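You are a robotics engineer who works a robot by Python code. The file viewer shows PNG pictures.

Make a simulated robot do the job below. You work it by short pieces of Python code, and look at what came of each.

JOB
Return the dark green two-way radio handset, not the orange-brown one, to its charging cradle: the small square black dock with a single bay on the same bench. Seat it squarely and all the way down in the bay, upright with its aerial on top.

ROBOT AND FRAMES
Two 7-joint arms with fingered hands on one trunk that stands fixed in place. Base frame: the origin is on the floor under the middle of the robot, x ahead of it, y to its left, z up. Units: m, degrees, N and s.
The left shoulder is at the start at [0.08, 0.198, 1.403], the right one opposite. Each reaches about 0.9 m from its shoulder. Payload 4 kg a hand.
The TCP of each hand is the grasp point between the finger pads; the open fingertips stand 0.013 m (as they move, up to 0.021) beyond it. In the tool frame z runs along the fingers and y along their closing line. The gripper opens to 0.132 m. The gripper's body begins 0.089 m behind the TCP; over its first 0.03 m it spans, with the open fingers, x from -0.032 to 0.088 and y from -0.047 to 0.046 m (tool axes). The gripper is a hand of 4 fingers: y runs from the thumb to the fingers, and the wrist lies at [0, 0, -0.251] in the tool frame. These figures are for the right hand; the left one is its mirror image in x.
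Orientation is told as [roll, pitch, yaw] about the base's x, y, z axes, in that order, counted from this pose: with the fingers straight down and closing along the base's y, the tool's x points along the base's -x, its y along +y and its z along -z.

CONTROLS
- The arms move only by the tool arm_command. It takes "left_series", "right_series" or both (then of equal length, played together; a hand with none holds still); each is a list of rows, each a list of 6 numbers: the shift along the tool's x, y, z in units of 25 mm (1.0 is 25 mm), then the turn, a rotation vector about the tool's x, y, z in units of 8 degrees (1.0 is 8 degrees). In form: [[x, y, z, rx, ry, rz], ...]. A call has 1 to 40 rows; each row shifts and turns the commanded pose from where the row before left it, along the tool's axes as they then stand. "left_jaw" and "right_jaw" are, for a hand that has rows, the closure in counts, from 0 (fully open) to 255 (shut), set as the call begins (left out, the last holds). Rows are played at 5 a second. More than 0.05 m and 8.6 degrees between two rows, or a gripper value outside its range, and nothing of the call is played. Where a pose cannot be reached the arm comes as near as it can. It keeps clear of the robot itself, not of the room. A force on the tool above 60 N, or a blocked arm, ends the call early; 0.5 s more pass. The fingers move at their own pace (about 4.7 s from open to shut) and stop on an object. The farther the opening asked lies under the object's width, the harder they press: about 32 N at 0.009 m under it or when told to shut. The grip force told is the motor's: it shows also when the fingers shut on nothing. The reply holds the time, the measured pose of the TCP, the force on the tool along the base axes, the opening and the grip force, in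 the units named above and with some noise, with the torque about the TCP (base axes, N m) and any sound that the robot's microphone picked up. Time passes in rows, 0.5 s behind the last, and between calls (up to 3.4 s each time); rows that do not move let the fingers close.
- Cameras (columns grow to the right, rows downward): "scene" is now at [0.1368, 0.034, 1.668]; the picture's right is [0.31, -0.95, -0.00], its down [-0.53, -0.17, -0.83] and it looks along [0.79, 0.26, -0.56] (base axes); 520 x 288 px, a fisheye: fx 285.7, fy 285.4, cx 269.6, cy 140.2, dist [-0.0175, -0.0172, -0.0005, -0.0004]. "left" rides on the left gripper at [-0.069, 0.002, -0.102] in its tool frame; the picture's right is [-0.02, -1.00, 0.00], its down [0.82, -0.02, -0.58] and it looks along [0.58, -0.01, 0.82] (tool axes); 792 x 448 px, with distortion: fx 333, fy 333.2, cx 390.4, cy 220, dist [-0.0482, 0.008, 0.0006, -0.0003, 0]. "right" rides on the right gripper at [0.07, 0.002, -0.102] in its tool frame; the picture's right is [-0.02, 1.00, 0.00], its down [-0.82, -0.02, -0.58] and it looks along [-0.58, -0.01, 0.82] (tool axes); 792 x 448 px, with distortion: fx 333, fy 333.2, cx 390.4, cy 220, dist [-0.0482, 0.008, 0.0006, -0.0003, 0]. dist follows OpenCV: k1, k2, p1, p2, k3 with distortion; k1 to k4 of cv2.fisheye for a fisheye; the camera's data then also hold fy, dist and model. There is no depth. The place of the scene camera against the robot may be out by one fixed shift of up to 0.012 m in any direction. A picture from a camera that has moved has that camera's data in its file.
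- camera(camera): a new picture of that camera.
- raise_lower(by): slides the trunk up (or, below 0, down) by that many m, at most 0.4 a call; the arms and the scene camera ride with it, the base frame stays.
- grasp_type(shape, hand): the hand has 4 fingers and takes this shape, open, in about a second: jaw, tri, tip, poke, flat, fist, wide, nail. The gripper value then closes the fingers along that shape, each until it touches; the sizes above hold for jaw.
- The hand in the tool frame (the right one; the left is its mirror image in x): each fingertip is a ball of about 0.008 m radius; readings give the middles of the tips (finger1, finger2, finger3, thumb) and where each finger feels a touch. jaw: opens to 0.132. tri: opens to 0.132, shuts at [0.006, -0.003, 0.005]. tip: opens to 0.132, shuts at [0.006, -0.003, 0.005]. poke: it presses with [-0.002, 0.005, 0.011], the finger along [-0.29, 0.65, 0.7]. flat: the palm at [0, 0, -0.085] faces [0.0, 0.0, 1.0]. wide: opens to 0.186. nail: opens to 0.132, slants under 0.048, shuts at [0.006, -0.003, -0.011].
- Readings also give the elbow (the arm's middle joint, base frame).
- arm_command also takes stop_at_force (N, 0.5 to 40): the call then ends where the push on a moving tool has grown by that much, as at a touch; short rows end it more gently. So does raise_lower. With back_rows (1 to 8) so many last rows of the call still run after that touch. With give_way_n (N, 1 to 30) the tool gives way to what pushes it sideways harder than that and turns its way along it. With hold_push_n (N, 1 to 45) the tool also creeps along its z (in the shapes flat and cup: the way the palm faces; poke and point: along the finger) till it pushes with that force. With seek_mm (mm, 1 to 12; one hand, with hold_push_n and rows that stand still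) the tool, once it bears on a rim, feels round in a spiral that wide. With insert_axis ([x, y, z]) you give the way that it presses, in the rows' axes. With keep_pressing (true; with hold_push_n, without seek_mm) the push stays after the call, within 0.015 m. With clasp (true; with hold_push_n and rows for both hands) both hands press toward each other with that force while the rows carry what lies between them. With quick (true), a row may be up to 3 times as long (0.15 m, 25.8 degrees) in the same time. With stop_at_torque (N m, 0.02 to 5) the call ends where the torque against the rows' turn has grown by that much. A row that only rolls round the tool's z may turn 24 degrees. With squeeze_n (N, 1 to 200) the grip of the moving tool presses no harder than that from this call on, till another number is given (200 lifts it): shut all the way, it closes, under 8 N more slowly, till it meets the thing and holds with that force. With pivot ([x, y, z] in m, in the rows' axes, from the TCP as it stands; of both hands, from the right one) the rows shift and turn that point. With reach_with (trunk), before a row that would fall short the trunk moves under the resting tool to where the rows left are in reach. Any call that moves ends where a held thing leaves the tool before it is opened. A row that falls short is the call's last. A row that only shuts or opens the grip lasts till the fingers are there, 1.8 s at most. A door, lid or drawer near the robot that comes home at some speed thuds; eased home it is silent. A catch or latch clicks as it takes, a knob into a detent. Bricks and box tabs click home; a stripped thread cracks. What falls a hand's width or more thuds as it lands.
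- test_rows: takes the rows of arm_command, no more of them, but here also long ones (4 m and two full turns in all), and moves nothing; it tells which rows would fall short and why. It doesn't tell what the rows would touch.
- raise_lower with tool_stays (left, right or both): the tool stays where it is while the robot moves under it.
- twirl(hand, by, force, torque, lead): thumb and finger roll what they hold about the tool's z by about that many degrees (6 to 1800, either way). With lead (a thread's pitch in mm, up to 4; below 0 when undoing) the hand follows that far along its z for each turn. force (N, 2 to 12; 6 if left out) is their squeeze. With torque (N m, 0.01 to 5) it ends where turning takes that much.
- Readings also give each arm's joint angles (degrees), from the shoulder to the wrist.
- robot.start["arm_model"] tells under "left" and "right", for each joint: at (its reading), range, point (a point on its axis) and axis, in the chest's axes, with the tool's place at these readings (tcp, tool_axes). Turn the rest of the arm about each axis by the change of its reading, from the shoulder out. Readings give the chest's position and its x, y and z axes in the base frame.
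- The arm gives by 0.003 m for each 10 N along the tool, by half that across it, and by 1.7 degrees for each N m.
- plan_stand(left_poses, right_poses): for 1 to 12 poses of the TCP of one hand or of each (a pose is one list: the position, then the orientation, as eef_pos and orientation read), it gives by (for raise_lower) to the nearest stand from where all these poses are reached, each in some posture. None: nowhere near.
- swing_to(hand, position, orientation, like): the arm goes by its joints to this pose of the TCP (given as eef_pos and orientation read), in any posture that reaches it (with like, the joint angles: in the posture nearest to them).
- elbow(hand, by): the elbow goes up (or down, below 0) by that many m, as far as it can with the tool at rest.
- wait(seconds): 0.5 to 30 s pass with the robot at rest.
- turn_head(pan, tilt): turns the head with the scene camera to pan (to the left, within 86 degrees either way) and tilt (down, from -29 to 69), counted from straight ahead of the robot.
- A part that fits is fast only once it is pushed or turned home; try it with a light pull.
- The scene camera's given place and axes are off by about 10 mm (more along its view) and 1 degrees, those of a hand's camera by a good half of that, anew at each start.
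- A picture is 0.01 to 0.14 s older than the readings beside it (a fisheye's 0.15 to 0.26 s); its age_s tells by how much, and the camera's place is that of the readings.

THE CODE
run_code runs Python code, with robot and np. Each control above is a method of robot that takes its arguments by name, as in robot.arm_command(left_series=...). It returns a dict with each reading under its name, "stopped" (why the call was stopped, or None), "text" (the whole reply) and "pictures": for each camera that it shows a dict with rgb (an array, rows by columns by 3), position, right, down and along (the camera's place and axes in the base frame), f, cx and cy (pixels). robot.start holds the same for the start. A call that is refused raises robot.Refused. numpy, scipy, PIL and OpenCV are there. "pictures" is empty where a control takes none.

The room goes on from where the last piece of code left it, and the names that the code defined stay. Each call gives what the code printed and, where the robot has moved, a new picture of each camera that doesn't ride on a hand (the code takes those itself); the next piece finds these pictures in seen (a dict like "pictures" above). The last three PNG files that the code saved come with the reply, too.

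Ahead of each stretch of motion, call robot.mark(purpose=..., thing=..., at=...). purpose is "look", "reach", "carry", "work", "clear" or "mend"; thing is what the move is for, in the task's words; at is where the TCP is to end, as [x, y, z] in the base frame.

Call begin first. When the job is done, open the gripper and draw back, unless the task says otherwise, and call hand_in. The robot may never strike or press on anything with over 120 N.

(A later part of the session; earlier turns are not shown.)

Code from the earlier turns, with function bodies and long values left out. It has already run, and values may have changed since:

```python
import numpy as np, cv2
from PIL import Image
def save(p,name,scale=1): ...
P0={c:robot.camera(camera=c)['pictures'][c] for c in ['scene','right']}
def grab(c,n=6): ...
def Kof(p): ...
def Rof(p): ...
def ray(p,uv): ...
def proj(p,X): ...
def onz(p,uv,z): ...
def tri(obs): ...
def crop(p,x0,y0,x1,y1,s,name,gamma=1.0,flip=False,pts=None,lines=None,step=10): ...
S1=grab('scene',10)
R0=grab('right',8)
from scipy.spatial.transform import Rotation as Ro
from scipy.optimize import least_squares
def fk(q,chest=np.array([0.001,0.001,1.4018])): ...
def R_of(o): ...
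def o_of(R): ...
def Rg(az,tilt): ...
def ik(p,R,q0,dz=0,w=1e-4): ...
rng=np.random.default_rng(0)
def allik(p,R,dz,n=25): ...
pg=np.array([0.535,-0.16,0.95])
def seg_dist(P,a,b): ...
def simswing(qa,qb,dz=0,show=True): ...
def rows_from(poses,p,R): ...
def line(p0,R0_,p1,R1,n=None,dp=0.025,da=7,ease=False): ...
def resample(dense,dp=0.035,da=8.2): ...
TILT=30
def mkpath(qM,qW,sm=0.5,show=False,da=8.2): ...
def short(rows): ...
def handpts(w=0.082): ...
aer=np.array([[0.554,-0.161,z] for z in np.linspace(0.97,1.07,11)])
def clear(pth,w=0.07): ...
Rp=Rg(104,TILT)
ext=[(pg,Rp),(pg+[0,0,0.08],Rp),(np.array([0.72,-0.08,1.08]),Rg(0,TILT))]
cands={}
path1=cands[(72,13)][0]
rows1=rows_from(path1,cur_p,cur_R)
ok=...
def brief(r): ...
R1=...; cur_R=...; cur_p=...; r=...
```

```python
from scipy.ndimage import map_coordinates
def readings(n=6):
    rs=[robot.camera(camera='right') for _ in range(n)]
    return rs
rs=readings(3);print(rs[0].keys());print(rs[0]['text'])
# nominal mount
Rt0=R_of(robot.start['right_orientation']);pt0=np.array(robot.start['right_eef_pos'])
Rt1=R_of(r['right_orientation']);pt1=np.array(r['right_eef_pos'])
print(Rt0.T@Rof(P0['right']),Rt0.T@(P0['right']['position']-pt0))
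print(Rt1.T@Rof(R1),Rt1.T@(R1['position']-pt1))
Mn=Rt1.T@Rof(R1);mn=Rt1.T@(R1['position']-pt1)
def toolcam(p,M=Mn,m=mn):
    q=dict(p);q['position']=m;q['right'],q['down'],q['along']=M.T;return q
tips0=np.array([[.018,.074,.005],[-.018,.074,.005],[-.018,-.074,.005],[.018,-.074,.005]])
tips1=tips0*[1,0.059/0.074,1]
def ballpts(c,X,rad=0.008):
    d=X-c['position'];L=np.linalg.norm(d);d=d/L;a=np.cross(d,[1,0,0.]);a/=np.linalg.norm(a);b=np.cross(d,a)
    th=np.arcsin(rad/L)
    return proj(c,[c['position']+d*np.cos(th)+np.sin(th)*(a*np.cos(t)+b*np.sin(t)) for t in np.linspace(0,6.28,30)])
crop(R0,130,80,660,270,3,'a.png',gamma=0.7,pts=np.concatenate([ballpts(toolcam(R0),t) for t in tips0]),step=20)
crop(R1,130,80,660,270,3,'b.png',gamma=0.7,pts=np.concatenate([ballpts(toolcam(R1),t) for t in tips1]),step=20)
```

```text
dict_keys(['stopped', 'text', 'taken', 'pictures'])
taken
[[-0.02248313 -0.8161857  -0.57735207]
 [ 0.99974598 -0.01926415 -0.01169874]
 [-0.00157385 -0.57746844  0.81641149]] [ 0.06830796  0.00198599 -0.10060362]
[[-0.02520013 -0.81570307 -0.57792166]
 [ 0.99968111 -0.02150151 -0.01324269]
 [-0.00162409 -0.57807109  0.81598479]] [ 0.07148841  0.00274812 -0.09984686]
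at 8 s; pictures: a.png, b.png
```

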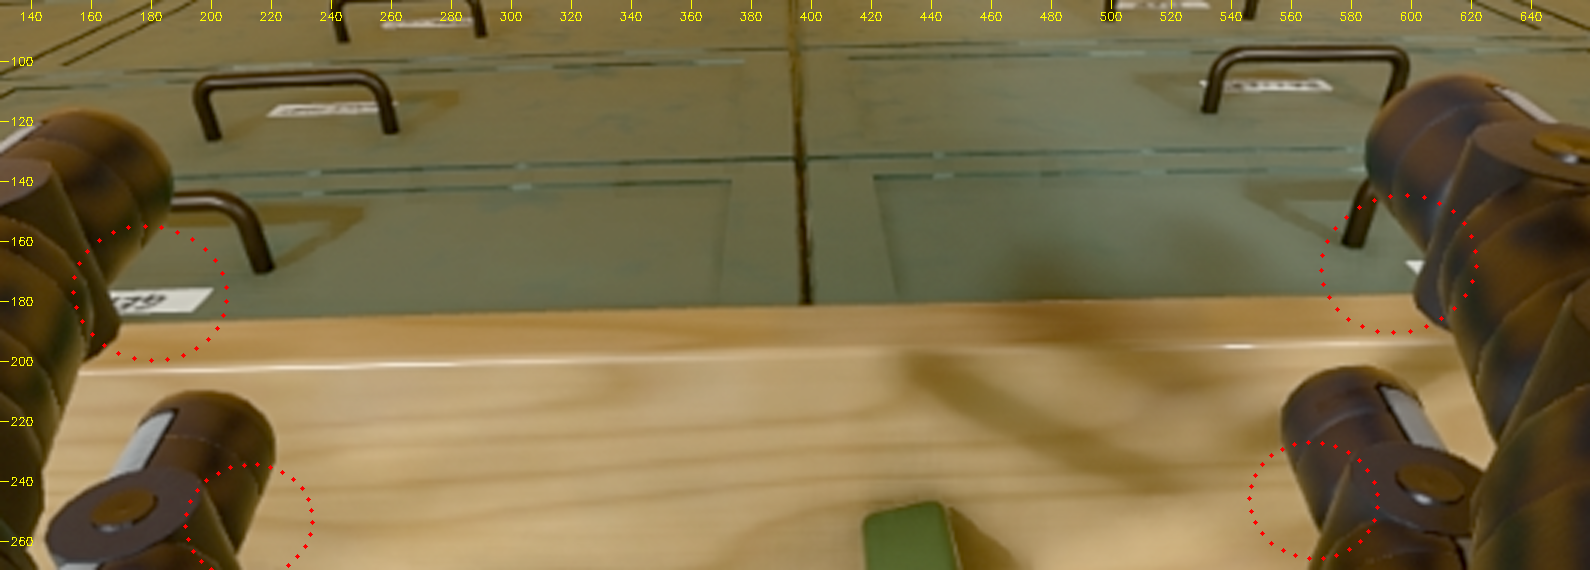

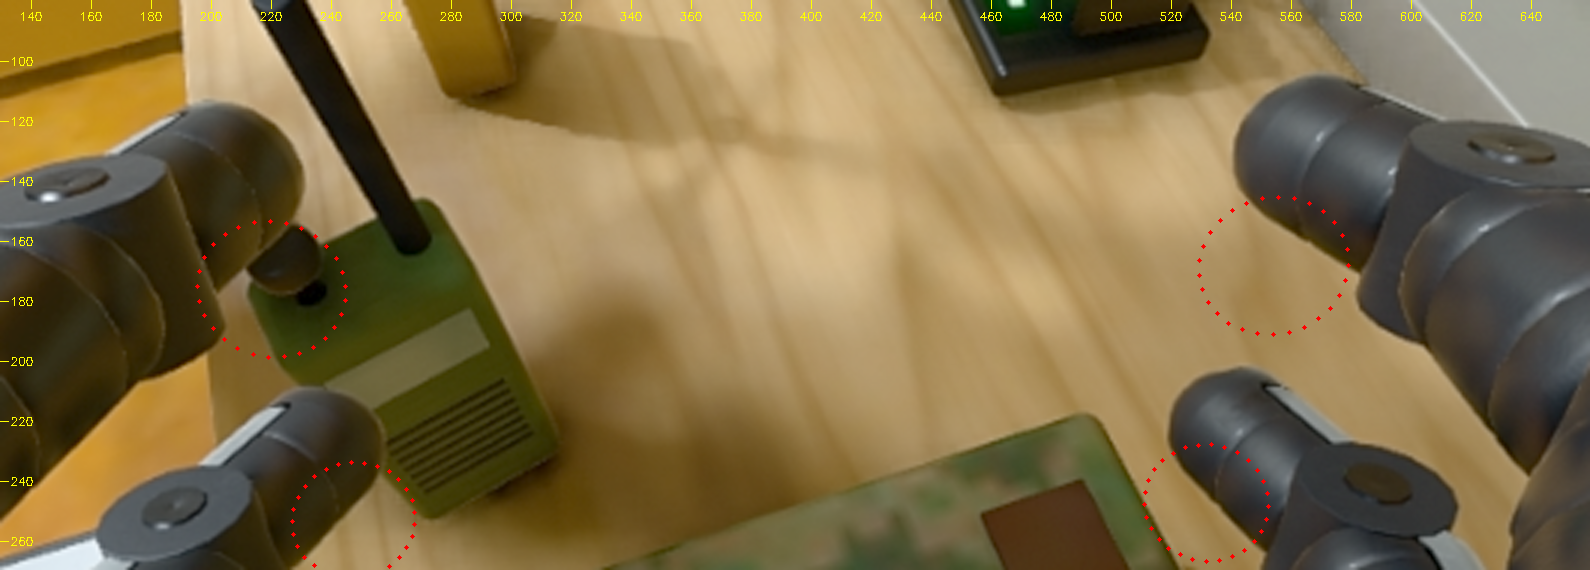

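```python
# camera offset in the camera's own frame: dt (3), dr (3)
def adj(p,x):
    q=dict(p);R=Rof(p);q['position']=p['position']+R@x[:3];R2=R@Ro.from_rotvec(x[3:6]).as_matrix();q['right'],q['down'],q['along']=R2.T;return q
mn=np.array([0.0698,0.002,-0.1017]);
Mn=Rof({'right':np.array([-0.024,0.9997,-0.0015]),'down':np.array([-0.816,-0.0204,-0.5778]),'along':np.array([-0.5776,-0.0125,0.8162])})
def U(x,y): return (130+(x+.5)/3-.5,80+(y+.5)/3-.5)
sil=[ # tip, silhouette points
(tips0[3],[U(45,118),U(85,109),U(125,119),U(158,146),U(173,185)]),
(tips0[2],[U(178,400),U(210,391),U(245,399),U(268,420),U(275,447)]),
(tips0[0],[U(1366,150),U(1378,115),U(1410,86),U(1455,74),U(1492,83)]),
(tips0[1],[U(1281,420),U(1290,393),U(1315,373),U(1350,366),U(1385,374)]),
(tips1[3],[U(212,100),U(255,111),U(289,140),U(304,178),U(294,213)]),
(tips1[2],[U(315,387),U(350,395),U(376,416),U(386,445),U(376,476)]),
(tips1[0],[U(1248,194),U(1234,158),U(1247,117),U(1280,87),U(1325,75)]),
(tips1[1],[U(1180,460),U(1169,428),U(1178,398),U(1205,374),U(1240,367)])]
def silres(x):
    c=adj(toolcam(R1,Mn,mn),x);out=[]
    for X,uvs in sil:
        for uv in uvs:
            d=ray(c,uv);v=X-c['position'];out.append(np.linalg.norm(v-(v@d)*d)-0.008)
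    return np.array(out)
s=least_squares(lambda x:np.r_[silres(x)/0.0004,x[:3]/0.01,x[3:]/0.012],np.zeros(6));print('tips',s.x[:3].round(4),np.degrees(s.x[3:]).round(2),np.abs(silres(s.x)).max(),mn+Mn@s.x[:3]);print(silres(s.x).round(4))
xt=s.x
OBS={
'red BL':{'S1':(317,120),'R0':(352.8,401.2),'R1':(490.3,239.2)},
'red BR':{'S1':(336.8,118.2),'R0':(300.5,402),'R1':(533.8,324.2)},
'red FR':{'S1':(339,124),'R0':(296,390),'R1':(496.4,339.2)},
'red FL':{'S1':(319.3,126.5),'R0':(351,389.8),'R1':(456.3,250.8)},
'lens':{'S1':(332.2,132.5),'R0':(319.3,379.5),'R1':(437.7,305.6)},
'latch top BL':{'S1':(341.7,149.3),'R0':(304,347.3),'R1':(345.6,345.6)},
'latch top BR':{'R0':(272,347.7),'R1':(360.3,399.3)},
'latch top FL':{'R0':(302.3,339.7),'R1':(325.8,352.8)},
'latch top FR':{'R0':(269.5,339.8),'R1':(339,406.6)},
'tab FL':{'R0':(354.7,323),'R1':(302.3,286.6)},
'tab FR':{'R0':(329.3,323.5),'R1':(310.3,321)},
'led mid':{'S1':(239.6,119.3),'R0':(510.3,391),'R1':(465.3,74.1)},
'bay out BR':{'S1':(248.4,100.0),'R0':(482.5,428),'R1':(531.3,64.6)},
'bay out BL':{'R0':(526,428.5),'R1':(507,28)},
'bay out FR':{'R0':(490,413.8),'R1':(491.3,72.3)},
'bay out FL':{'R0':(535.5,414),'R1':(469.7,34.3)},
'knob foot':{'R0':(445,340.5),'R1':(233.6,177.5)},
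'aerial foot':{'S1':(294.7,157.3),'R1':(267.3,159.4)},
'aerial tip':{'S1':(296.6,139),'R1':(221,78.3)},
}
CAM={'S1':S1,'R0':R0,'R1':R1}
def bundle(use_tips=True):
    names=list(OBS);hs=[c for c in CAM if c[0]=='R']
    X0=np.array([tri([(CAM[c],uv) for c,uv in OBS[k].items()])[0] for k in names])
    n0=12+6*len(hs)
    def cams(v): 
        d={c:adj(adj(CAM[c],v[:6]),v[12+6*i:18+6*i]) for i,c in enumerate(hs)}
        d.update({c:adj(CAM[c],v[6:12]) for c in CAM if c[0]=='S'});return d
    def f(v):
        C=cams(v);X=v[n0:].reshape(-1,3);o=[]
        for c in C:
            idx=[i for i,k in enumerate(names) if c in OBS[k]]
            o.append(((proj(C[c],X[idx])-np.array([OBS[names[i]][c] for i in idx]))/0.5).ravel())
        o+=[v[:3]/0.008,v[3:6]/0.012,v[6:9]/0.015,v[9:12]/0.018]
        for i in range(len(hs)): o+=[v[12+6*i:15+6*i]/0.0007,v[15+6*i:18+6*i]/0.002]
        if use_tips: o.append(silres(v[:6])/0.0008)
        return np.concatenate(o)
    s=least_squares(f,np.r_[np.zeros(n0),X0.ravel()],x_scale=0.01)
    cov=np.linalg.inv(s.jac.T@s.jac);sd=np.sqrt(np.diag(cov))
    print('cost',round(s.cost,1),'hand',s.x[:3].round(4),np.degrees(s.x[3:6]).round(2),'sd',sd[:3].round(4),np.degrees(sd[3:6]).round(2),'scene',s.x[6:9].round(4),np.degrees(s.x[9:12]).round(2))
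    return s.x,cams(s.x),dict(zip(names,s.x[n0:].reshape(-1,3)))
v,C,X=bundle(False)
v,C,X=bundle(True)
for k in X: print(k,X[k].round(4))
```

```text
tips [0.0004 0.0093 0.0108] [0.64 0.18 0.08] 0.0008151529421162344 [ 0.05594331  0.00209677 -0.09829459]
[ 0.      0.0002  0.0001 -0.     -0.0003 -0.0008 -0.0003  0.0001  0.0003  0.0002 -0.0001  0.0002  0.0003  0.0002 -0.0001  0.0003  0.0003 -0.0001 -0.0004 -0.0005  0.0005  0.0003  0.0001 -0.0001
 -0.0005 -0.0002 -0.0002  0.0001  0.0003 -0.     -0.0006 -0.0001 -0.      0.0001  0.0002  0.      0.0002  0.     -0.0002 -0.0003]
cost 6.7 hand [-0.0021  0.0078 -0.0007] [-0.15  0.23 -0.07] sd [0.004  0.0026 0.0068] [0.24 0.28 0.51] scene [-0.007   0.0017  0.0044] [ 0.37 -0.    0.15]
cost 11.7 hand [0.     0.008  0.0106] [-0.03  0.36  0.05] sd [0.0007 0.0003 0.0004] [0.14 0.24 0.14] scene [-0.0086  0.0029  0.0155] [ 0.29 -0.13  0.31]
red BL [ 0.7109 -0.2641  0.9427]
red BR [ 0.7107 -0.3335  0.9427]
red FR [ 0.6813 -0.3336  0.9421]
red FL [ 0.6815 -0.264   0.9425]
lens [ 0.651  -0.2988  0.9452]
latch top BL [ 0.5813 -0.3039  0.9481]
latch top BR [ 0.5813 -0.3383  0.9482]
latch top FL [ 0.5675 -0.3038  0.9481]
latch top FR [ 0.5673 -0.3379  0.9482]
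tab FL [ 0.5598 -0.2492  0.9341]
tab FR [ 0.5598 -0.2765  0.9341]
led mid [ 0.8157 -0.0199  0.8806]
bay out BR [ 0.8789 -0.0625  0.9106]
bay out BL [0.8863 0.0126 0.9105]
bay out FR [ 0.8255 -0.0592  0.9112]
bay out FL [0.833  0.016  0.9108]
knob foot [ 0.5347 -0.1618  0.9748]
aerial foot [ 0.5622 -0.1527  0.9737]
aerial tip [ 0.5618 -0.1534  1.0534]
at 8 s; pictures: none, as the robot has not moved
```

```python
def Rzz(a): return Ro.from_euler('z',a,degrees=True).as_matrix()
def sd_rbox(P,c,yaw,half,rad):
    q=np.abs((P-c)@Rzz(yaw))-(half-rad)
    return np.linalg.norm(np.clip(q,0,None),axis=-1)+np.minimum(q.max(-1),0)-rad
def ray_sd(cam,uv,c,yaw,half,rad):
    d=ray(cam,uv);t0=(c-cam['position'])@d
    t=np.linspace(t0-0.08,t0+0.08,641);return sd_rbox(cam['position']+t[:,None]*d,c,yaw,half,rad).min()
def green_contour(p,box):
    x0,y0,x1,y1=box;a=cv2.resize(p['rgb'][y0:y1,x0:x1].astype(np.float32),None,fx=4,fy=4,interpolation=cv2.INTER_CUBIC)
    return a
def A1(x,y): return (200+(x+.5)/6-.5,65+(y+.5)/6-.5)
def A0(x,y): return (395+(799-x+.5)/5-.5,235+(1064-y+.5)/5-.5)
silR={'R1':[A1(*q) for q in [(235,575),(280,551),(330,525),(425,487),(455,501),(490,556),(525,617),(580,730),(640,850),(697,968),(688,998),(600,1047),(520,1090),(445,1128),(420,1118),(360,1050),(165,845),(135,810),(100,735),(77,680)]],
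'R0':[A0(*q) for q in [(438,460),(450,441),(480,435),(588,423),(604,440),(628,510),(650,580),(687,945),(684,978),(630,993),(572,1004),(552,990),(520,850),(490,715),(465,600),(450,530)]]}
def fitradio(C):
    def f(x):
        c=np.array([x[0],x[1],(x[2]+x[3])/2]);half=np.array([x[5]/2,x[6]/2,(x[3]-x[2])/2])
        return np.array([ray_sd(C[k],uv,c,x[4],half,x[7]) for k in silR for uv in silR[k]]+[(x[7]-0.004)*0.3])/0.0005
    s=least_squares(f,[0.548,-0.157,0.865,0.974,15,0.06,0.033,0.004],x_scale=[.01,.01,.01,.01,10,.01,.01,.01],diff_step=1e-4)
    print('radio x y zb zt yaw W T r',s.x.round(4),'rms',np.sqrt(np.mean(s.fun**2)).round(2),np.sqrt(np.diag(np.linalg.inv(s.jac.T@s.jac))).round(4));return s.x
rx=fitradio(C)
def boxlines(cam,c,R,half):
    L=[];sg=[np.array([i,j,k]) for i in(-1,1) for j in(-1,1) for k in(-1,1)]
    for i,a in enumerate(sg):
        for b in sg[i+1:]:
            if np.abs(a-b).sum()==2:
                q=proj(cam,[c+R@((a+(b-a)*t)*half) for t in np.linspace(0,1,4)]);L+=list(zip(q[:-1],q[1:]))
    return L
rc=np.array([rx[0],rx[1],(rx[2]+rx[3])/2]);rh=np.array([rx[5],rx[6],rx[3]-rx[2]])/2
crop(R1,200,65,330,265,5,'a.png',gamma=0.55,lines=boxlines(C['R1'],rc,Rzz(rx[4]),rh))
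crop(R0,395,235,555,448,5,'b.png',gamma=0.7,flip=True,lines=boxlines(C['R0'],rc,Rzz(rx[4]),rh))
for nm,a,b in [('in FL',(530.3,416.8),(476.3,36.3)),('in BL',(523.5,426.6),(504.5,32)),('in BR',(488,426.3),(524,61.8)),('in FR',(493.3,416.5),(494.3,67.2))]:
    print(nm,onz(C['R0'],a,0.9108).round(4),onz(C['R1'],b,0.9108).round(4))
print('pin',onz(C['R1'],(496.5,62.7),0.882).round(4))
print('base',[onz(C['R1'],uv,rx[2]).round(4) for uv in [(461,112),(529,98.7),(438.5,65)]])
```

```text
radio x y zb zt yaw W T r [ 0.5464 -0.1589  0.8601  0.9751 14.0047  0.0544  0.0324  0.0052] rms 0.55 [0.0001 0.0001 0.0007 0.0005 0.4755 0.0004 0.0004 0.0007]
in FL [0.8423 0.0097 0.9108] [0.8393 0.0094 0.9108]
in BL [0.8782 0.0065 0.9108] [0.8786 0.0055 0.9108]
in BR [ 0.8723 -0.0549  0.9108] [ 0.873  -0.055   0.9108]
in FR [ 0.8366 -0.0519  0.9108] [ 0.8335 -0.0519  0.9108]
pin [ 0.8644 -0.0148  0.882 ]
base [array([ 0.7933, -0.063 ,  0.8601]), array([ 0.8907, -0.071 ,  0.8601]), array([0.8014, 0.0316, 0.8601])]
at 8 s; pictures: a.png, b.png
```

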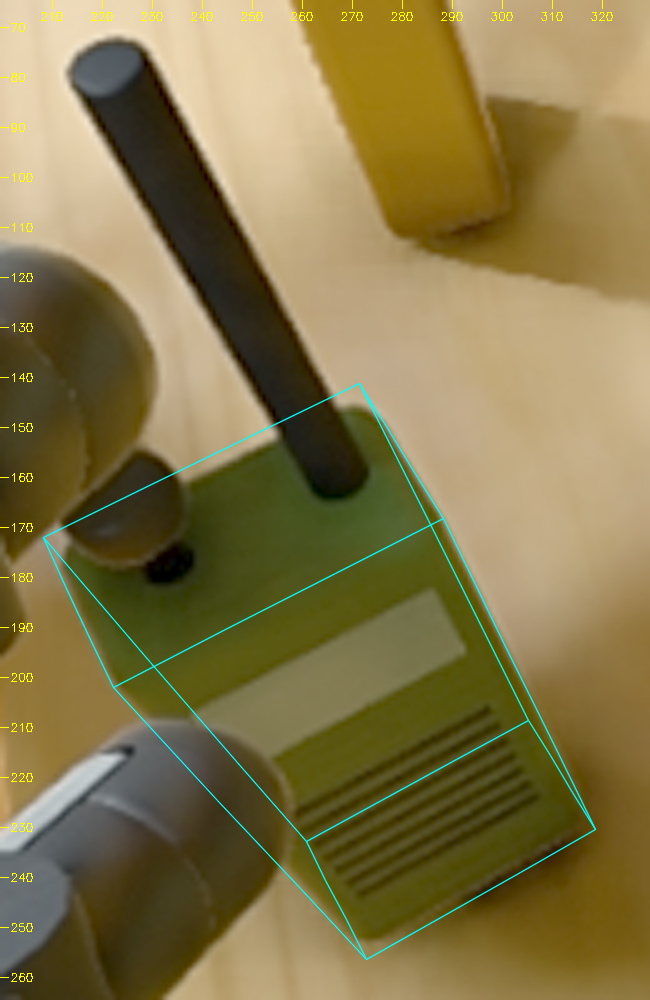

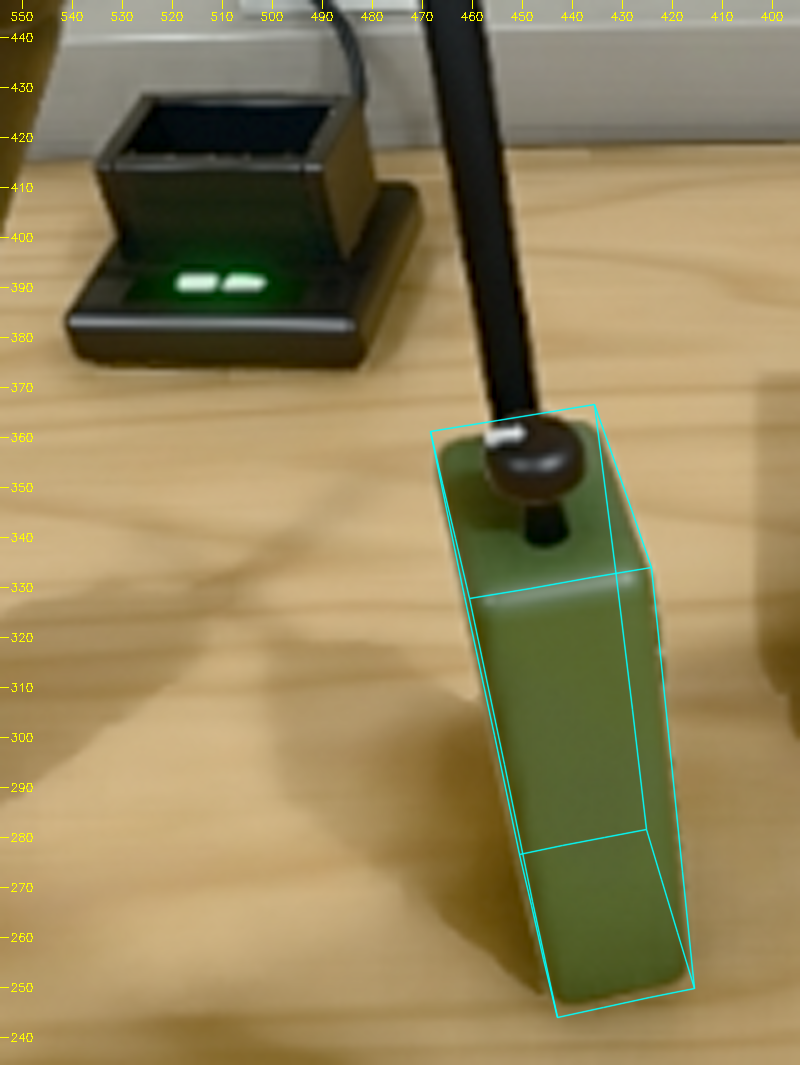

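```python
TILT=28
Rp=Rg(104,TILT);pg=np.array([rx[0],rx[1],0.947])-0.005*Rp[:,2];print(pg)
qc=np.array(r['right_joint angles'])
for dz in [-0.04,-0.06,-0.08,-0.1,-0.12]:
    o=[]
    for p_,R_ in [(pg-0.05*Rp[:,2],Rp),(pg,Rp),(pg+[0,0,0.03],Rp),(pg+[0.01,0,0.07],Rg(92,TILT))]:
        q,e=ik(p_,R_,qc,dz);o.append((q.round(0).astype(int).tolist(),round(float(e),4)))
    print(dz,o)
Rd=Rg(-5.6,TILT);pd=np.array([0.856,-0.0232,0.964])-0.005*Rd[:,2]
for dz in [-0.12,-0.15,-0.18,-0.21,-0.24,-0.27]:
    o=[]
    for p_ in [pd+[0,0,0.06],pd,pd-[0,0,0.01]]:
        q,e=ik(p_,Rd,np.array([-18,41,42,20,-5,-61,132.]),dz);o.append((q.round(0).astype(int).tolist(),round(float(e),4)))
    print(dz,o,fk(q,np.array([0,0,1.4018+dz]))[2][3].round(3))
```

```text
[ 0.54742523 -0.16316441  0.94934736]
-0.04 [([23, 50, 14, 10, 109, -147, 25], 0.0), ([19, 37, 26, 11, 107, -142, 24], 0.0), ([19, 33, 37, 7, 111, -146, 30], 0.0), ([21, 16, 58, 12, 113, -140, 39], 0.0)]
-0.06 [([23, 46, 24, 6, 112, -150, 29], 0.0), ([19, 34, 34, 8, 110, -144, 28], 0.0), ([19, 31, 44, 4, 113, -148, 33], 0.0), ([21, 15, 63, 11, 115, -142, 42], 0.0)]
-0.08 [([23, 44, 32, 2, 115, -152, 33], 0.0), ([19, 32, 41, 5, 112, -147, 31], 0.0), ([19, 30, 49, 2, 117, -151, 37], 0.0), ([21, 15, 67, 8, 116, -143, 45], 0.0)]
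-0.1 [([23, 41, 37, 2, 121, -158, 40], 0.0), ([19, 31, 47, 2, 114, -149, 34], 0.0), ([19, 29, 53, 2, 121, -155, 43], 0.0), ([21, 15, 71, 6, 118, -145, 48], 0.0)]
-0.12 [([23, 39, 42, 2, 127, -164, 48], 0.0003), ([19, 29, 51, 2, 119, -153, 40], 0.0), ([19, 28, 56, 2, 126, -160, 50], 0.0), ([21, 16, 74, 3, 120, -146, 50], 0.0)]
-0.12 [([-20, 39, 35, 24, -20, -50, 141], 0.0), ([-20, 41, 25, 24, -27, -43, 146], 0.0), ([-20, 42, 22, 24, -29, -42, 147], 0.0)] [ 0.343 -0.104  1.118]
-0.15 [([-20, 39, 38, 24, -17, -54, 140], 0.0), ([-20, 40, 30, 24, -23, -47, 143], 0.0), ([-20, 40, 28, 24, -25, -45, 144], 0.0)] [ 0.341 -0.104  1.096]
-0.18 [([-20, 40, 41, 24, -15, -57, 138], 0.0), ([-20, 39, 35, 24, -20, -50, 141], 0.0), ([-20, 39, 33, 24, -21, -49, 142], 0.0)] [ 0.34  -0.105  1.075]
-0.21 [([-20, 42, 43, 23, -12, -60, 137], 0.0), ([-20, 39, 38, 24, -17, -54, 140], 0.0), ([-20, 39, 37, 24, -18, -53, 140], 0.0)] [ 0.341 -0.105  1.056]
-0.24 [([-20, 44, 44, 22, -10, -63, 137], 0.0), ([-20, 40, 41, 24, -15, -57, 138], 0.0), ([-20, 40, 40, 24, -15, -56, 139], 0.0)] [ 0.342 -0.104  1.038]
-0.27 [([-20, 47, 45, 21, -9, -66, 136], 0.0), ([-20, 42, 43, 23, -12, -60, 137], 0.0), ([-20, 41, 42, 23, -13, -59, 138], 0.0)] [ 0.345 -0.103  1.022]
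at 8 s; pictures: none, as the robot has not moved
```

```python
for dz in [-0.08,-0.09,-0.1,-0.11]:
    o=[]
    for p_ in [pd+[0,0,0.06],pd,pd-[0,0,0.01]]:
        q,e=ik(p_,Rd,np.array([-18,41,42,20,-5,-61,132.]),dz);o.append((q.round(0).astype(int).tolist(),round(float(e),4)))
    print(dz,o)
    up=np.array([0,0,-dz])
    way=[(pg-0.045*Rp[:,2],Rp),(pg,Rp),(pg+[0,0,0.025],Rp),(pg+[0.02,0,0.06],Rg(90,TILT)),(np.array([0.66,-0.13,1.04]),Rg(55,TILT)),(np.array([0.77,-0.07,1.04]),Rg(15,TILT)),(pd+[0,0,0.06],Rd),(pd,Rd),(pd-[0,0,0.015],Rd)]
    print('   ',short(rows_from([(p+up,R) for p,R in way],cur_p,cur_R)))
```

```text
-0.08 [([-20, 40, 28, 24, -25, -45, 144], 0.0), ([-20, 46, 14, 24, -35, -37, 152], 0.0), ([-20, 48, 10, 23, -38, -36, 154], 0.0)]
    every row is in reach
-0.09 [([-20, 40, 30, 24, -23, -47, 143], 0.0), ([-20, 45, 17, 24, -33, -39, 150], 0.0), ([-20, 46, 14, 24, -35, -37, 152], 0.0)]
    every row is in reach
-0.1 [([-20, 39, 32, 24, -22, -48, 142], 0.0), ([-20, 43, 20, 24, -31, -40, 149], 0.0), ([-20, 45, 17, 24, -33, -39, 150], 0.0)]
    every row is in reach
-0.11 [([-20, 39, 33, 24, -21, -49, 142], 0.0), ([-20, 42, 22, 24, -29, -42, 147], 0.0), ([-20, 43, 20, 24, -31, -40, 149], 0.0)]
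    every row is in reach
at 8 s; pictures: scene
```

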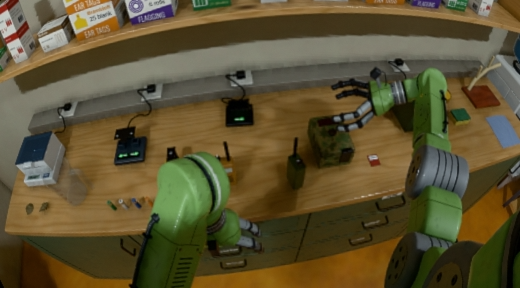

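```python
robot.mark(purpose="reach",thing="dark green two-way radio handset",at=[float(v) for v in pg])
r=robot.raise_lower(by=-0.09);brief(r)
meas=np.array(r['right_eef_pos'])
cur_p=cur_p+[0,0,-0.09];print('tracked',cur_p,'meas',meas)
if r['stopped'] is None and np.linalg.norm(meas-cur_p)<0.01:
    cur_p=(cur_p+meas)/2
    ppre=pg-0.045*Rp[:,2]
    pth=line(cur_p,cur_R,ppre,Rp,n=7)
    pth=[(np.array([p[0],p[1],cur_p[2]+(ppre[2]-cur_p[2])*((i+1)/7)**2.2]),R) for i,(p,R) in enumerate(pth)]
    rows=rows_from(pth,cur_p,cur_R);t=short(rows);print(t)
    if 'every row' in t:
        r=robot.arm_command(right_series=rows,right_jaw=85);brief(r)
        cur_p,cur_R=pth[-1];print(cur_p,o_of(cur_R))
        R2=grab('right',8)
        c2=adj(R2,v[:6])
        crop(R2,0,0,792,448,2,'a.png',gamma=0.7,lines=boxlines(c2,rc,Rzz(rx[4]),rh),step=40)
```

```text
clock 9.9
stopped None
right_eef_pos [0.6221, -0.283, 0.9998]
right_orientation [0.2, 62.0, -107.9]
right_wrist_force [0.0, -0.2, -0.1]
right_torque [0.0, 0.01, 0.03]
right_gripper_width 0.0994
right_gripper_force 0.1
right_fingertips [[0.018, 0.0593, 0.0054], [-0.0176, 0.0587, 0.0044], [-0.018, -0.0588, 0.0052], [0.0179, -0.0595, 0.0046]]
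right_joint angles [32.1, 27.9, 45.4, 17.3, 107.4, -128.4, 39.7]
chest position [0.0025, -0.0023, 1.315]
left_eef_pos [0.313, 0.0528, 0.9683]
tracked [ 0.62000005 -0.27999911  0.99999916] meas [ 0.6221 -0.283   0.9998]
every row is in reach
clock 12.4
stopped None
right_eef_pos [0.5559, -0.2013, 0.9719]
right_orientation [0.4, 62.0, -75.6]
right_wrist_force [0.0, 0.7, 0.0]
right_torque [-0.01, 0.01, -0.02]
right_gripper_width 0.0867
right_gripper_force 0.1
right_fingertips [[0.0183, 0.052, 0.0052], [-0.0183, 0.052, 0.0052], [-0.0175, -0.0521, 0.0052], [0.0183, -0.0517, 0.0061]]
right_joint angles [22.5, 37.5, 37.2, 7.7, 124.2, -160.6, 44.6]
chest position [0.0022, -0.0017, 1.3096]
left_eef_pos [0.3134, 0.0529, 0.9681]
  + right joints allow a turn about the tool's z of [130.0, -220.0]
[ 0.55703743 -0.20171682  0.97047358] [  0.  62. -76.]
at 12 s; pictures: scene, a.png
```

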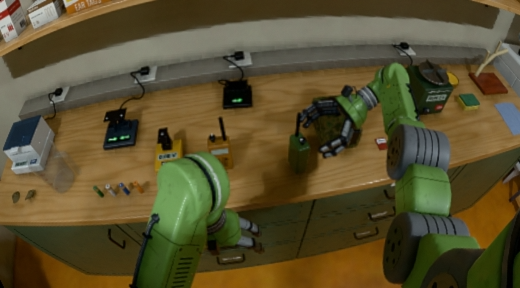

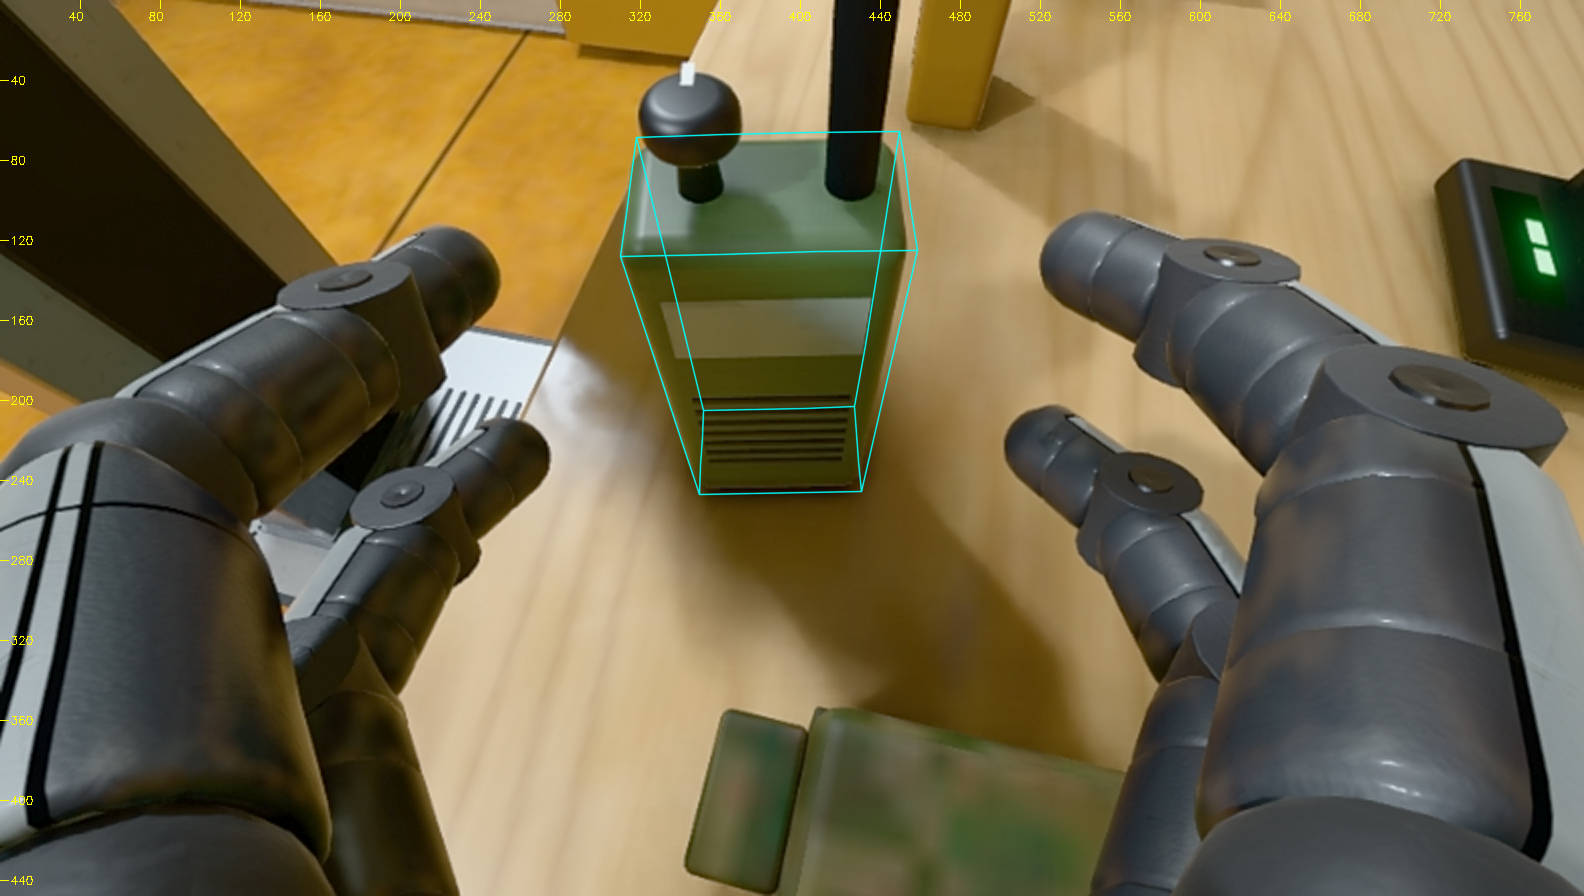

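```python
crop(R2,300,55,470,255,6,'a.png',gamma=0.55)
crop(R2,700,60,792,210,6,'b.png',gamma=0.55)
crop(R2,330,340,430,448,8,'c.png',gamma=0.6)
```

```text
at 12 s; pictures: a.png, b.png, c.png
```

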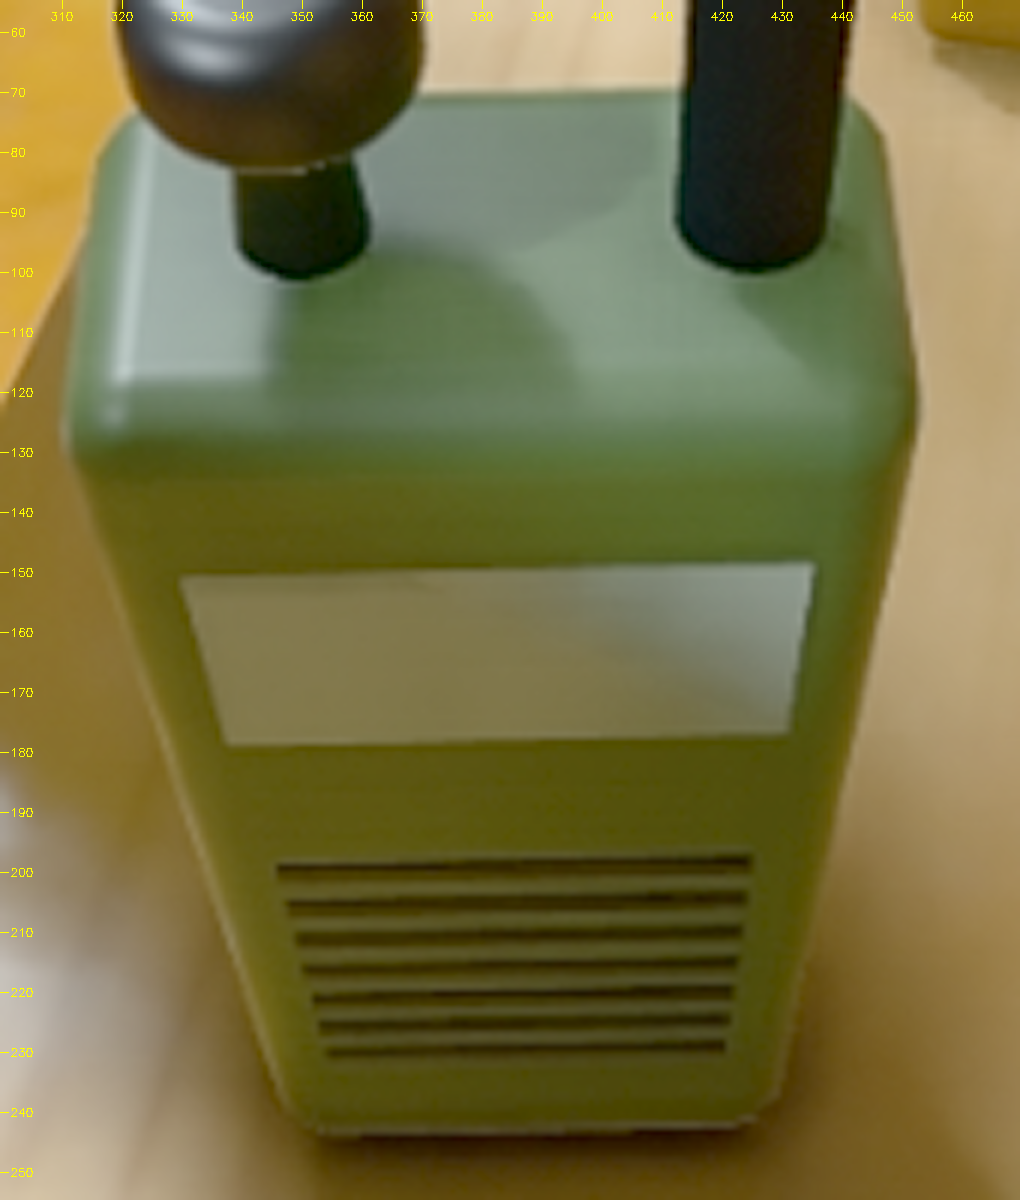

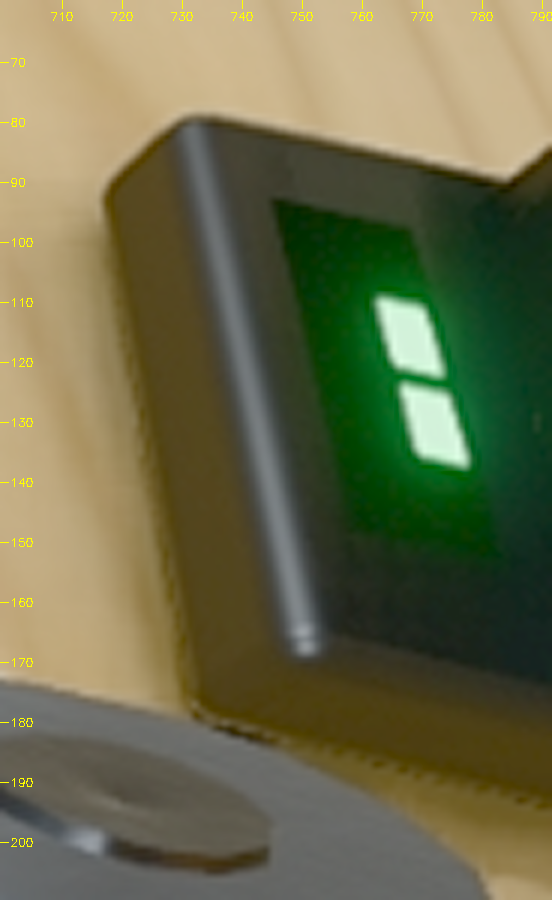

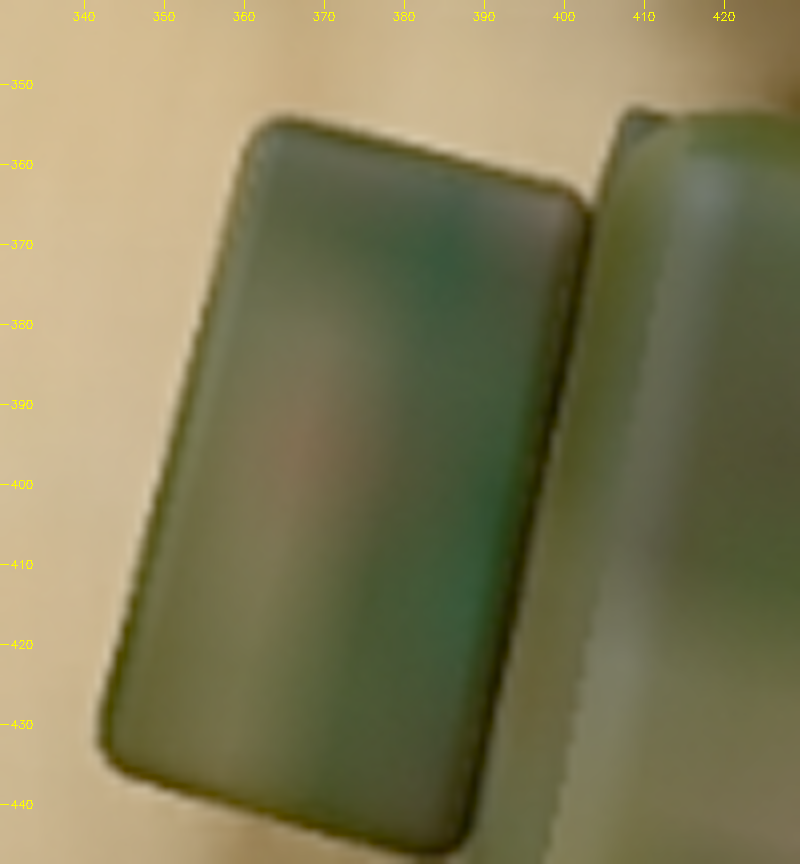

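```python
def A2(x,y): return (300+(x+.5)/6-.5,55+(y+.5)/6-.5)
CAM['R2']=R2
OBS['led mid']['R2']=(770,122.8)
OBS['knob foot']['R2']=A2(303,232);OBS['aerial foot']['R2']=A2(751,218)
OBS['disp TR']={'R1':A1(522,706),'R2':A2(816,562)}
OBS['disp BR']={'R1':A1(560,781),'R2':A2(790,734)}
OBS['disp TL']={'R1':A1(228,858),'R2':A2(179,577)}
OBS['gr TR']={'R1':A1(588,850),'R2':A2(752,859)}
OBS['gr BR']={'R1':A1(645,956),'R2':A2(725,1045)}
OBS['gr BL']={'R1':A1(428,1075),'R2':A2(326,1053)}
v,C,X=bundle(True)
for k in X: print(k,X[k].round(4))
silR['R2']=[A2(*q) for q in [(430,96),(550,92),(670,89),(860,104),(884,140),(902,270),(920,400),(890,570),(850,760),(810,950),(780,1095),(750,1123),(520,1133),(320,1135),(283,1103),(220,910),(160,730),(100,545),(64,440),(78,300),(97,160),(120,122)]]
rx=fitradio(C)
rc=np.array([rx[0],rx[1],(rx[2]+rx[3])/2]);rh=np.array([rx[5],rx[6],rx[3]-rx[2]])/2
for k in ['disp TR','disp TL','disp BR','gr TR','gr BR','gr BL','knob foot','aerial foot','aerial tip']: print(k,(Rzz(rx[4]).T@(X[k]-rc)).round(4))
print('per-view',v[12:30].reshape(-1,6).round(4))
def toolpose(p):
    R=Rof(p)@Mn.T;return p['position']-R@mn,R
pt,Rt=toolpose(R2);print(pt.round(4),o_of(Rt).round(2),cur_p.round(4))
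```

```text
cost 12.9 hand [0.0002 0.008  0.0106] [-0.04  0.29  0.03] sd [0.0005 0.0003 0.0004] [0.12 0.16 0.13] scene [-0.0092  0.003   0.0169] [ 0.28 -0.05  0.26]
red BL [ 0.71   -0.2642  0.9434]
red BR [ 0.7099 -0.3333  0.9436]
red FR [ 0.6806 -0.3334  0.9429]
red FL [ 0.6808 -0.264   0.9433]
lens [ 0.6504 -0.2988  0.9459]
latch top BL [ 0.5808 -0.3039  0.9487]
latch top BR [ 0.5809 -0.3382  0.9489]
latch top FL [ 0.5671 -0.3038  0.9488]
latch top FR [ 0.5669 -0.3378  0.9488]
tab FL [ 0.5594 -0.2493  0.9348]
tab FR [ 0.5594 -0.2766  0.9348]
led mid [ 0.8142 -0.0207  0.8814]
bay out BR [ 0.8771 -0.0632  0.9115]
bay out BL [0.8845 0.0116 0.9114]
bay out FR [ 0.8239 -0.0599  0.9121]
bay out FL [0.8314 0.0151 0.9116]
knob foot [ 0.5341 -0.162   0.9755]
aerial foot [ 0.5618 -0.1529  0.9741]
aerial tip [ 0.5614 -0.1535  1.0538]
disp TR [ 0.5703 -0.1699  0.9615]
disp BR [ 0.5705 -0.1721  0.9445]
disp TL [ 0.5301 -0.1821  0.9641]
gr TR [ 0.569  -0.1702  0.9226]
gr BR [ 0.569  -0.1706  0.8867]
gr BL [ 0.5308 -0.181   0.8886]
radio x y zb zt yaw W T r [ 0.5458 -0.1592  0.8614  0.9754 14.0303  0.0545  0.0325  0.0048] rms 0.55 [0.0001 0.0001 0.0006 0.0004 0.4005 0.0003 0.0004 0.0006]
disp TR [ 0.0212 -0.0163  0.0431]
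disp TL [-0.0208 -0.0184  0.0457]
disp BR [ 0.0209 -0.0185  0.0261]
gr TR [ 0.0198 -0.0163  0.0042]
gr BR [ 0.0198 -0.0167 -0.0317]
gr BL [-0.0198 -0.0175 -0.0298]
knob foot [-0.0121  0.0002  0.0571]
aerial foot [0.0171 0.0022 0.0557]
aerial tip [0.0165 0.0017 0.1354]
per-view [[ 0.0003  0.0002 -0.0002 -0.0003  0.0007 -0.0006]
 [-0.0002  0.0002 -0.0002 -0.0003 -0.0006  0.0002]
 [ 0.0002  0.0002  0.0002 -0.0002  0.0005 -0.0003]]
[ 0.5572 -0.1994  0.9716] [ -0.14  62.06 -76.04] [ 0.557  -0.2017  0.9705]
at 12 s; pictures: none, as the robot has not moved
```

```python
Rp=Rg(90+rx[4],TILT);pg=np.array([rx[0],rx[1],0.947])-0.005*Rp[:,2]
cur_p,cur_R=pt,Rt
pth=line(cur_p,cur_R,pg,Rp,n=4,ease=True)
rows=rows_from(pth,cur_p,cur_R);print(short(rows))
robot.mark(purpose="reach",thing="dark green two-way radio handset",at=[float(x) for x in pg])
r=robot.arm_command(right_series=rows,right_jaw=118);brief(r)
cur_p,cur_R=pth[-1]
R3=grab('right',8);c3=adj(R3,v[:6]);pt,Rt=toolpose(R3);print(pt.round(4),o_of(Rt).round(2),cur_p.round(4))
for t in r['right_fingertips']: print((Rzz(rx[4]).T@(pt+Rt@np.array(t)-rc)).round(4))
FP={'disp TR':[0.021,-0.0168,0.0437],'disp TL':[-0.021,-0.0168,0.0437]}
# face features in the radio's frame, from the close view
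def onface(cam,uv,yf=-0.0168):
    Rr=Rzz(rx[4]);o=Rr.T@(cam['position']-rc);d=Rr.T@ray(cam,uv);return o+d*(yf-o[1])/d[1]
FP={k:onface(C['R2'],A2(*q)) for k,q in {'dTL':(179,577),'dTR':(816,562),'dBL':(227,746),'dBR':(790,734),'gTL':(276,871),'gTR':(752,859),'gBL':(326,1053),'gBR':(725,1045)}.items()}
print({k:x.round(4) for k,x in FP.items()})
crop(R3,200,0,600,400,3,'a.png',gamma=0.6,lines=boxlines(c3,rc,Rzz(rx[4]),rh),pts=proj(c3,[rc+Rzz(rx[4])@x for x in FP.values()]),step=20)
```

```text
every row is in reach
clock 13.6
stopped None
right_eef_pos [0.5451, -0.1665, 0.9493]
right_orientation [0.4, 62.0, -75.6]
right_wrist_force [0.2, 0.5, 0.4]
right_torque [0.0, 0.0, 0.0]
right_gripper_width 0.0621
right_gripper_force 0.0
right_fingertips [[0.0181, 0.0366, 0.0052], [-0.0181, 0.0356, 0.0047], [-0.0181, -0.037, 0.0046], [0.0173, -0.041, 0.0049]]
right_joint angles [19.4, 28.3, 41.6, 13.8, 121.3, -155.4, 43.1]
chest position [0.0019, -0.0016, 1.3096]
left_eef_pos [0.3133, 0.053, 0.9681]
  + right joints allow a turn about the tool's z of [140.0, -220.0]
[ 0.5455 -0.1637  0.9507] [  0.03  62.2  -75.86] [ 0.5469 -0.1635  0.9493]
[0.0352 0.0088 0.0459]
[ 0.0342 -0.0085  0.0141]
[-0.0384 -0.0087  0.0142]
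[-0.0424  0.0081  0.0453]
{'dTL': array([-0.0213, -0.0168,  0.0437]), 'dTR': array([ 0.0211, -0.0168,  0.0438]), 'dBL': array([-0.0213, -0.0168,  0.0236]), 'dBR': array([ 0.0212, -0.0168,  0.0235]), 'gTL': array([-0.0201, -0.0168,  0.0048]), 'gTR': array([ 0.0197, -0.0168,  0.0051]), 'gBL': array([-0.02  , -0.0168, -0.0313]), 'gBR': array([ 0.0198, -0.0168, -0.0313])}
at 14 s; pictures: scene, a.png
```

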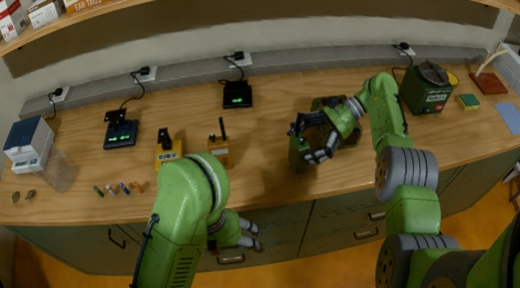

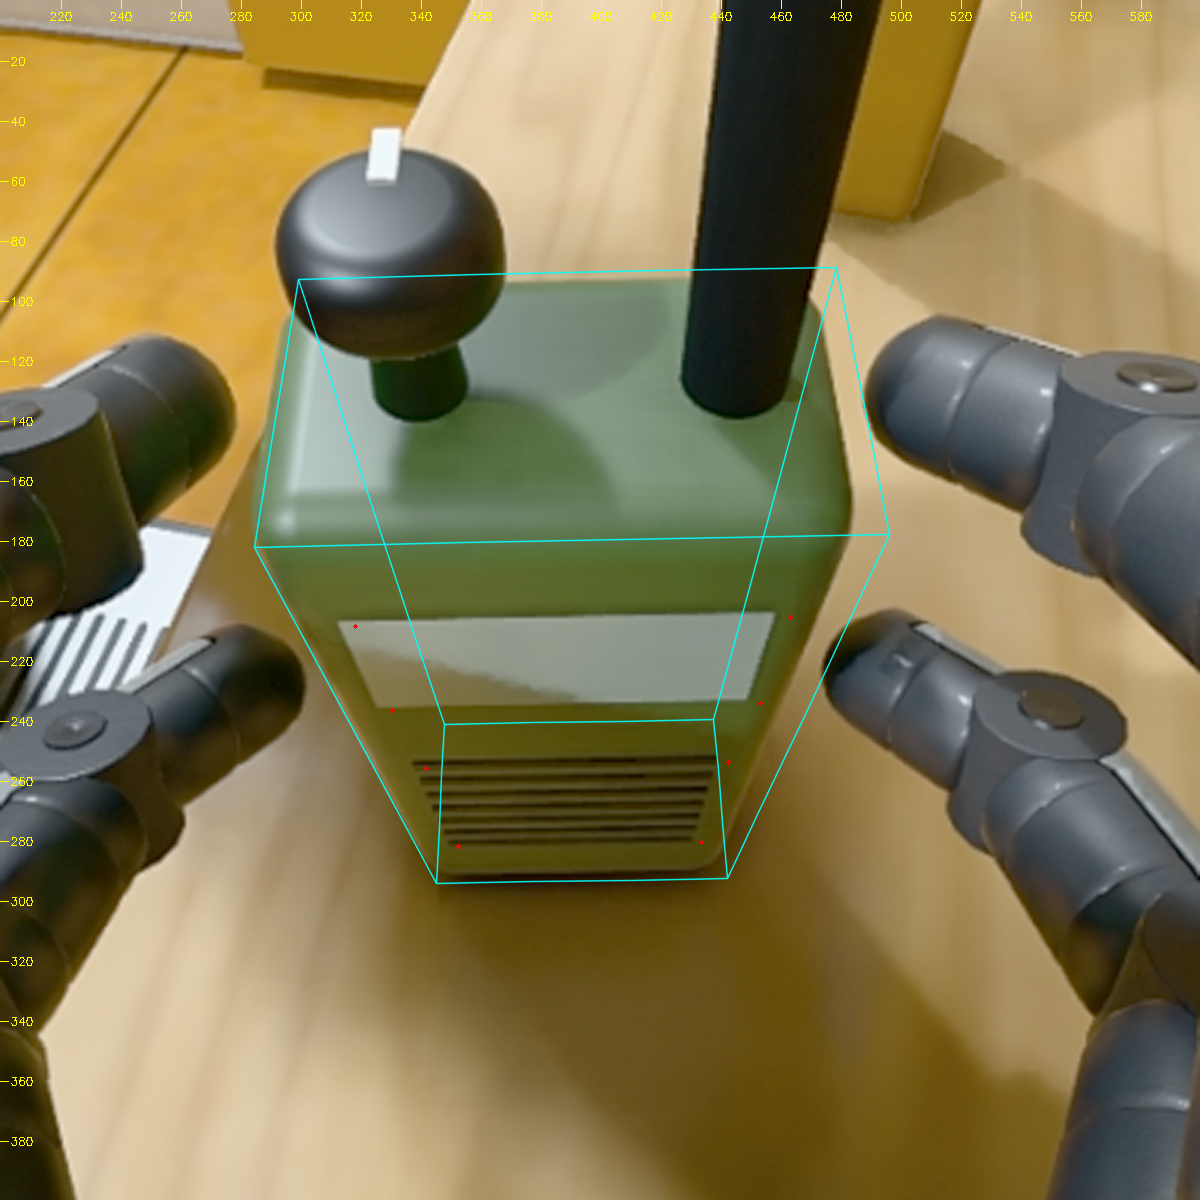

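```python
r=robot.arm_command(right_series=[[0]*6]*3,right_jaw=255,squeeze_n=28);print(r['text'])
R4=grab('right',8);c4=adj(R4,v[:6])
crop(R4,200,0,600,400,3,'a.png',gamma=0.6,step=20)
```

```text
clock: 15.3
left_eef_pos: [0.3133, 0.053, 0.9681]
left_orientation: [0.0, 0.1, 0.1]
left_wrist_force: [0.3, 0.1, 0.3]
left_mean force: [0.11, -0.14, -0.13]
left_torque: [-0.01, 0.01, -0.02]
left_gripper_width: 0.1317
left_gripper_force: 0.1
left_shape: jaw
left_fingertips: [[-0.0185, 0.0744, 0.0046], [0.0186, 0.0741, 0.0053], [0.0179, -0.0745, 0.0048], [-0.0178, -0.0744, 0.0047]]
left_joint angles: [-31.9, -59.1, 96.0, 80.7, 107.4, 162.2, -130.7]
left_elbow: [0.0676, 0.2051, 1.1089]
right_eef_pos: [0.545, -0.1664, 0.9491]
right_orientation: [0.4, 62.1, -75.6]
right_wrist_force: [-0.4, 1.0, -0.2]
right_mean force: [-0.25, 0.02, 0.01]
right_torque: [0.0, -0.02, -0.01]
right_gripper_width: 0.0501
right_gripper_force: 27.2
right_shape: jaw
right_fingertips: [[0.0174, 0.0327, 0.0049], [-0.0176, 0.0326, 0.0055], [-0.0186, -0.0331, 0.0045], [0.0176, -0.0319, 0.0046]]
right_touch: [[0.0187, 0.0277, 0.0053], [-0.0172, 0.0285, 0.0052], [-0.0182, -0.0283, 0.0054], [0.0176, -0.0282, 0.0048]]
right_joint angles: [19.5, 28.3, 41.6, 13.8, 121.3, -155.3, 43.0]
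right_elbow: [0.3149, -0.2815, 1.1394]
right joints allow a turn about the tool's z of: [140.0, -220.0]
trunk travel left (down, up): [-0.722, 0.118]
chest position: [0.002, -0.0016, 1.3095]
chest axes: [[1.0, 0.0, -0.002], [0.0, 1.0, 0.0006], [0.002, -0.0006, 1.0]]
head pan, tilt: [-10.0, 52.0]
at 15 s; pictures: scene, a.png
```

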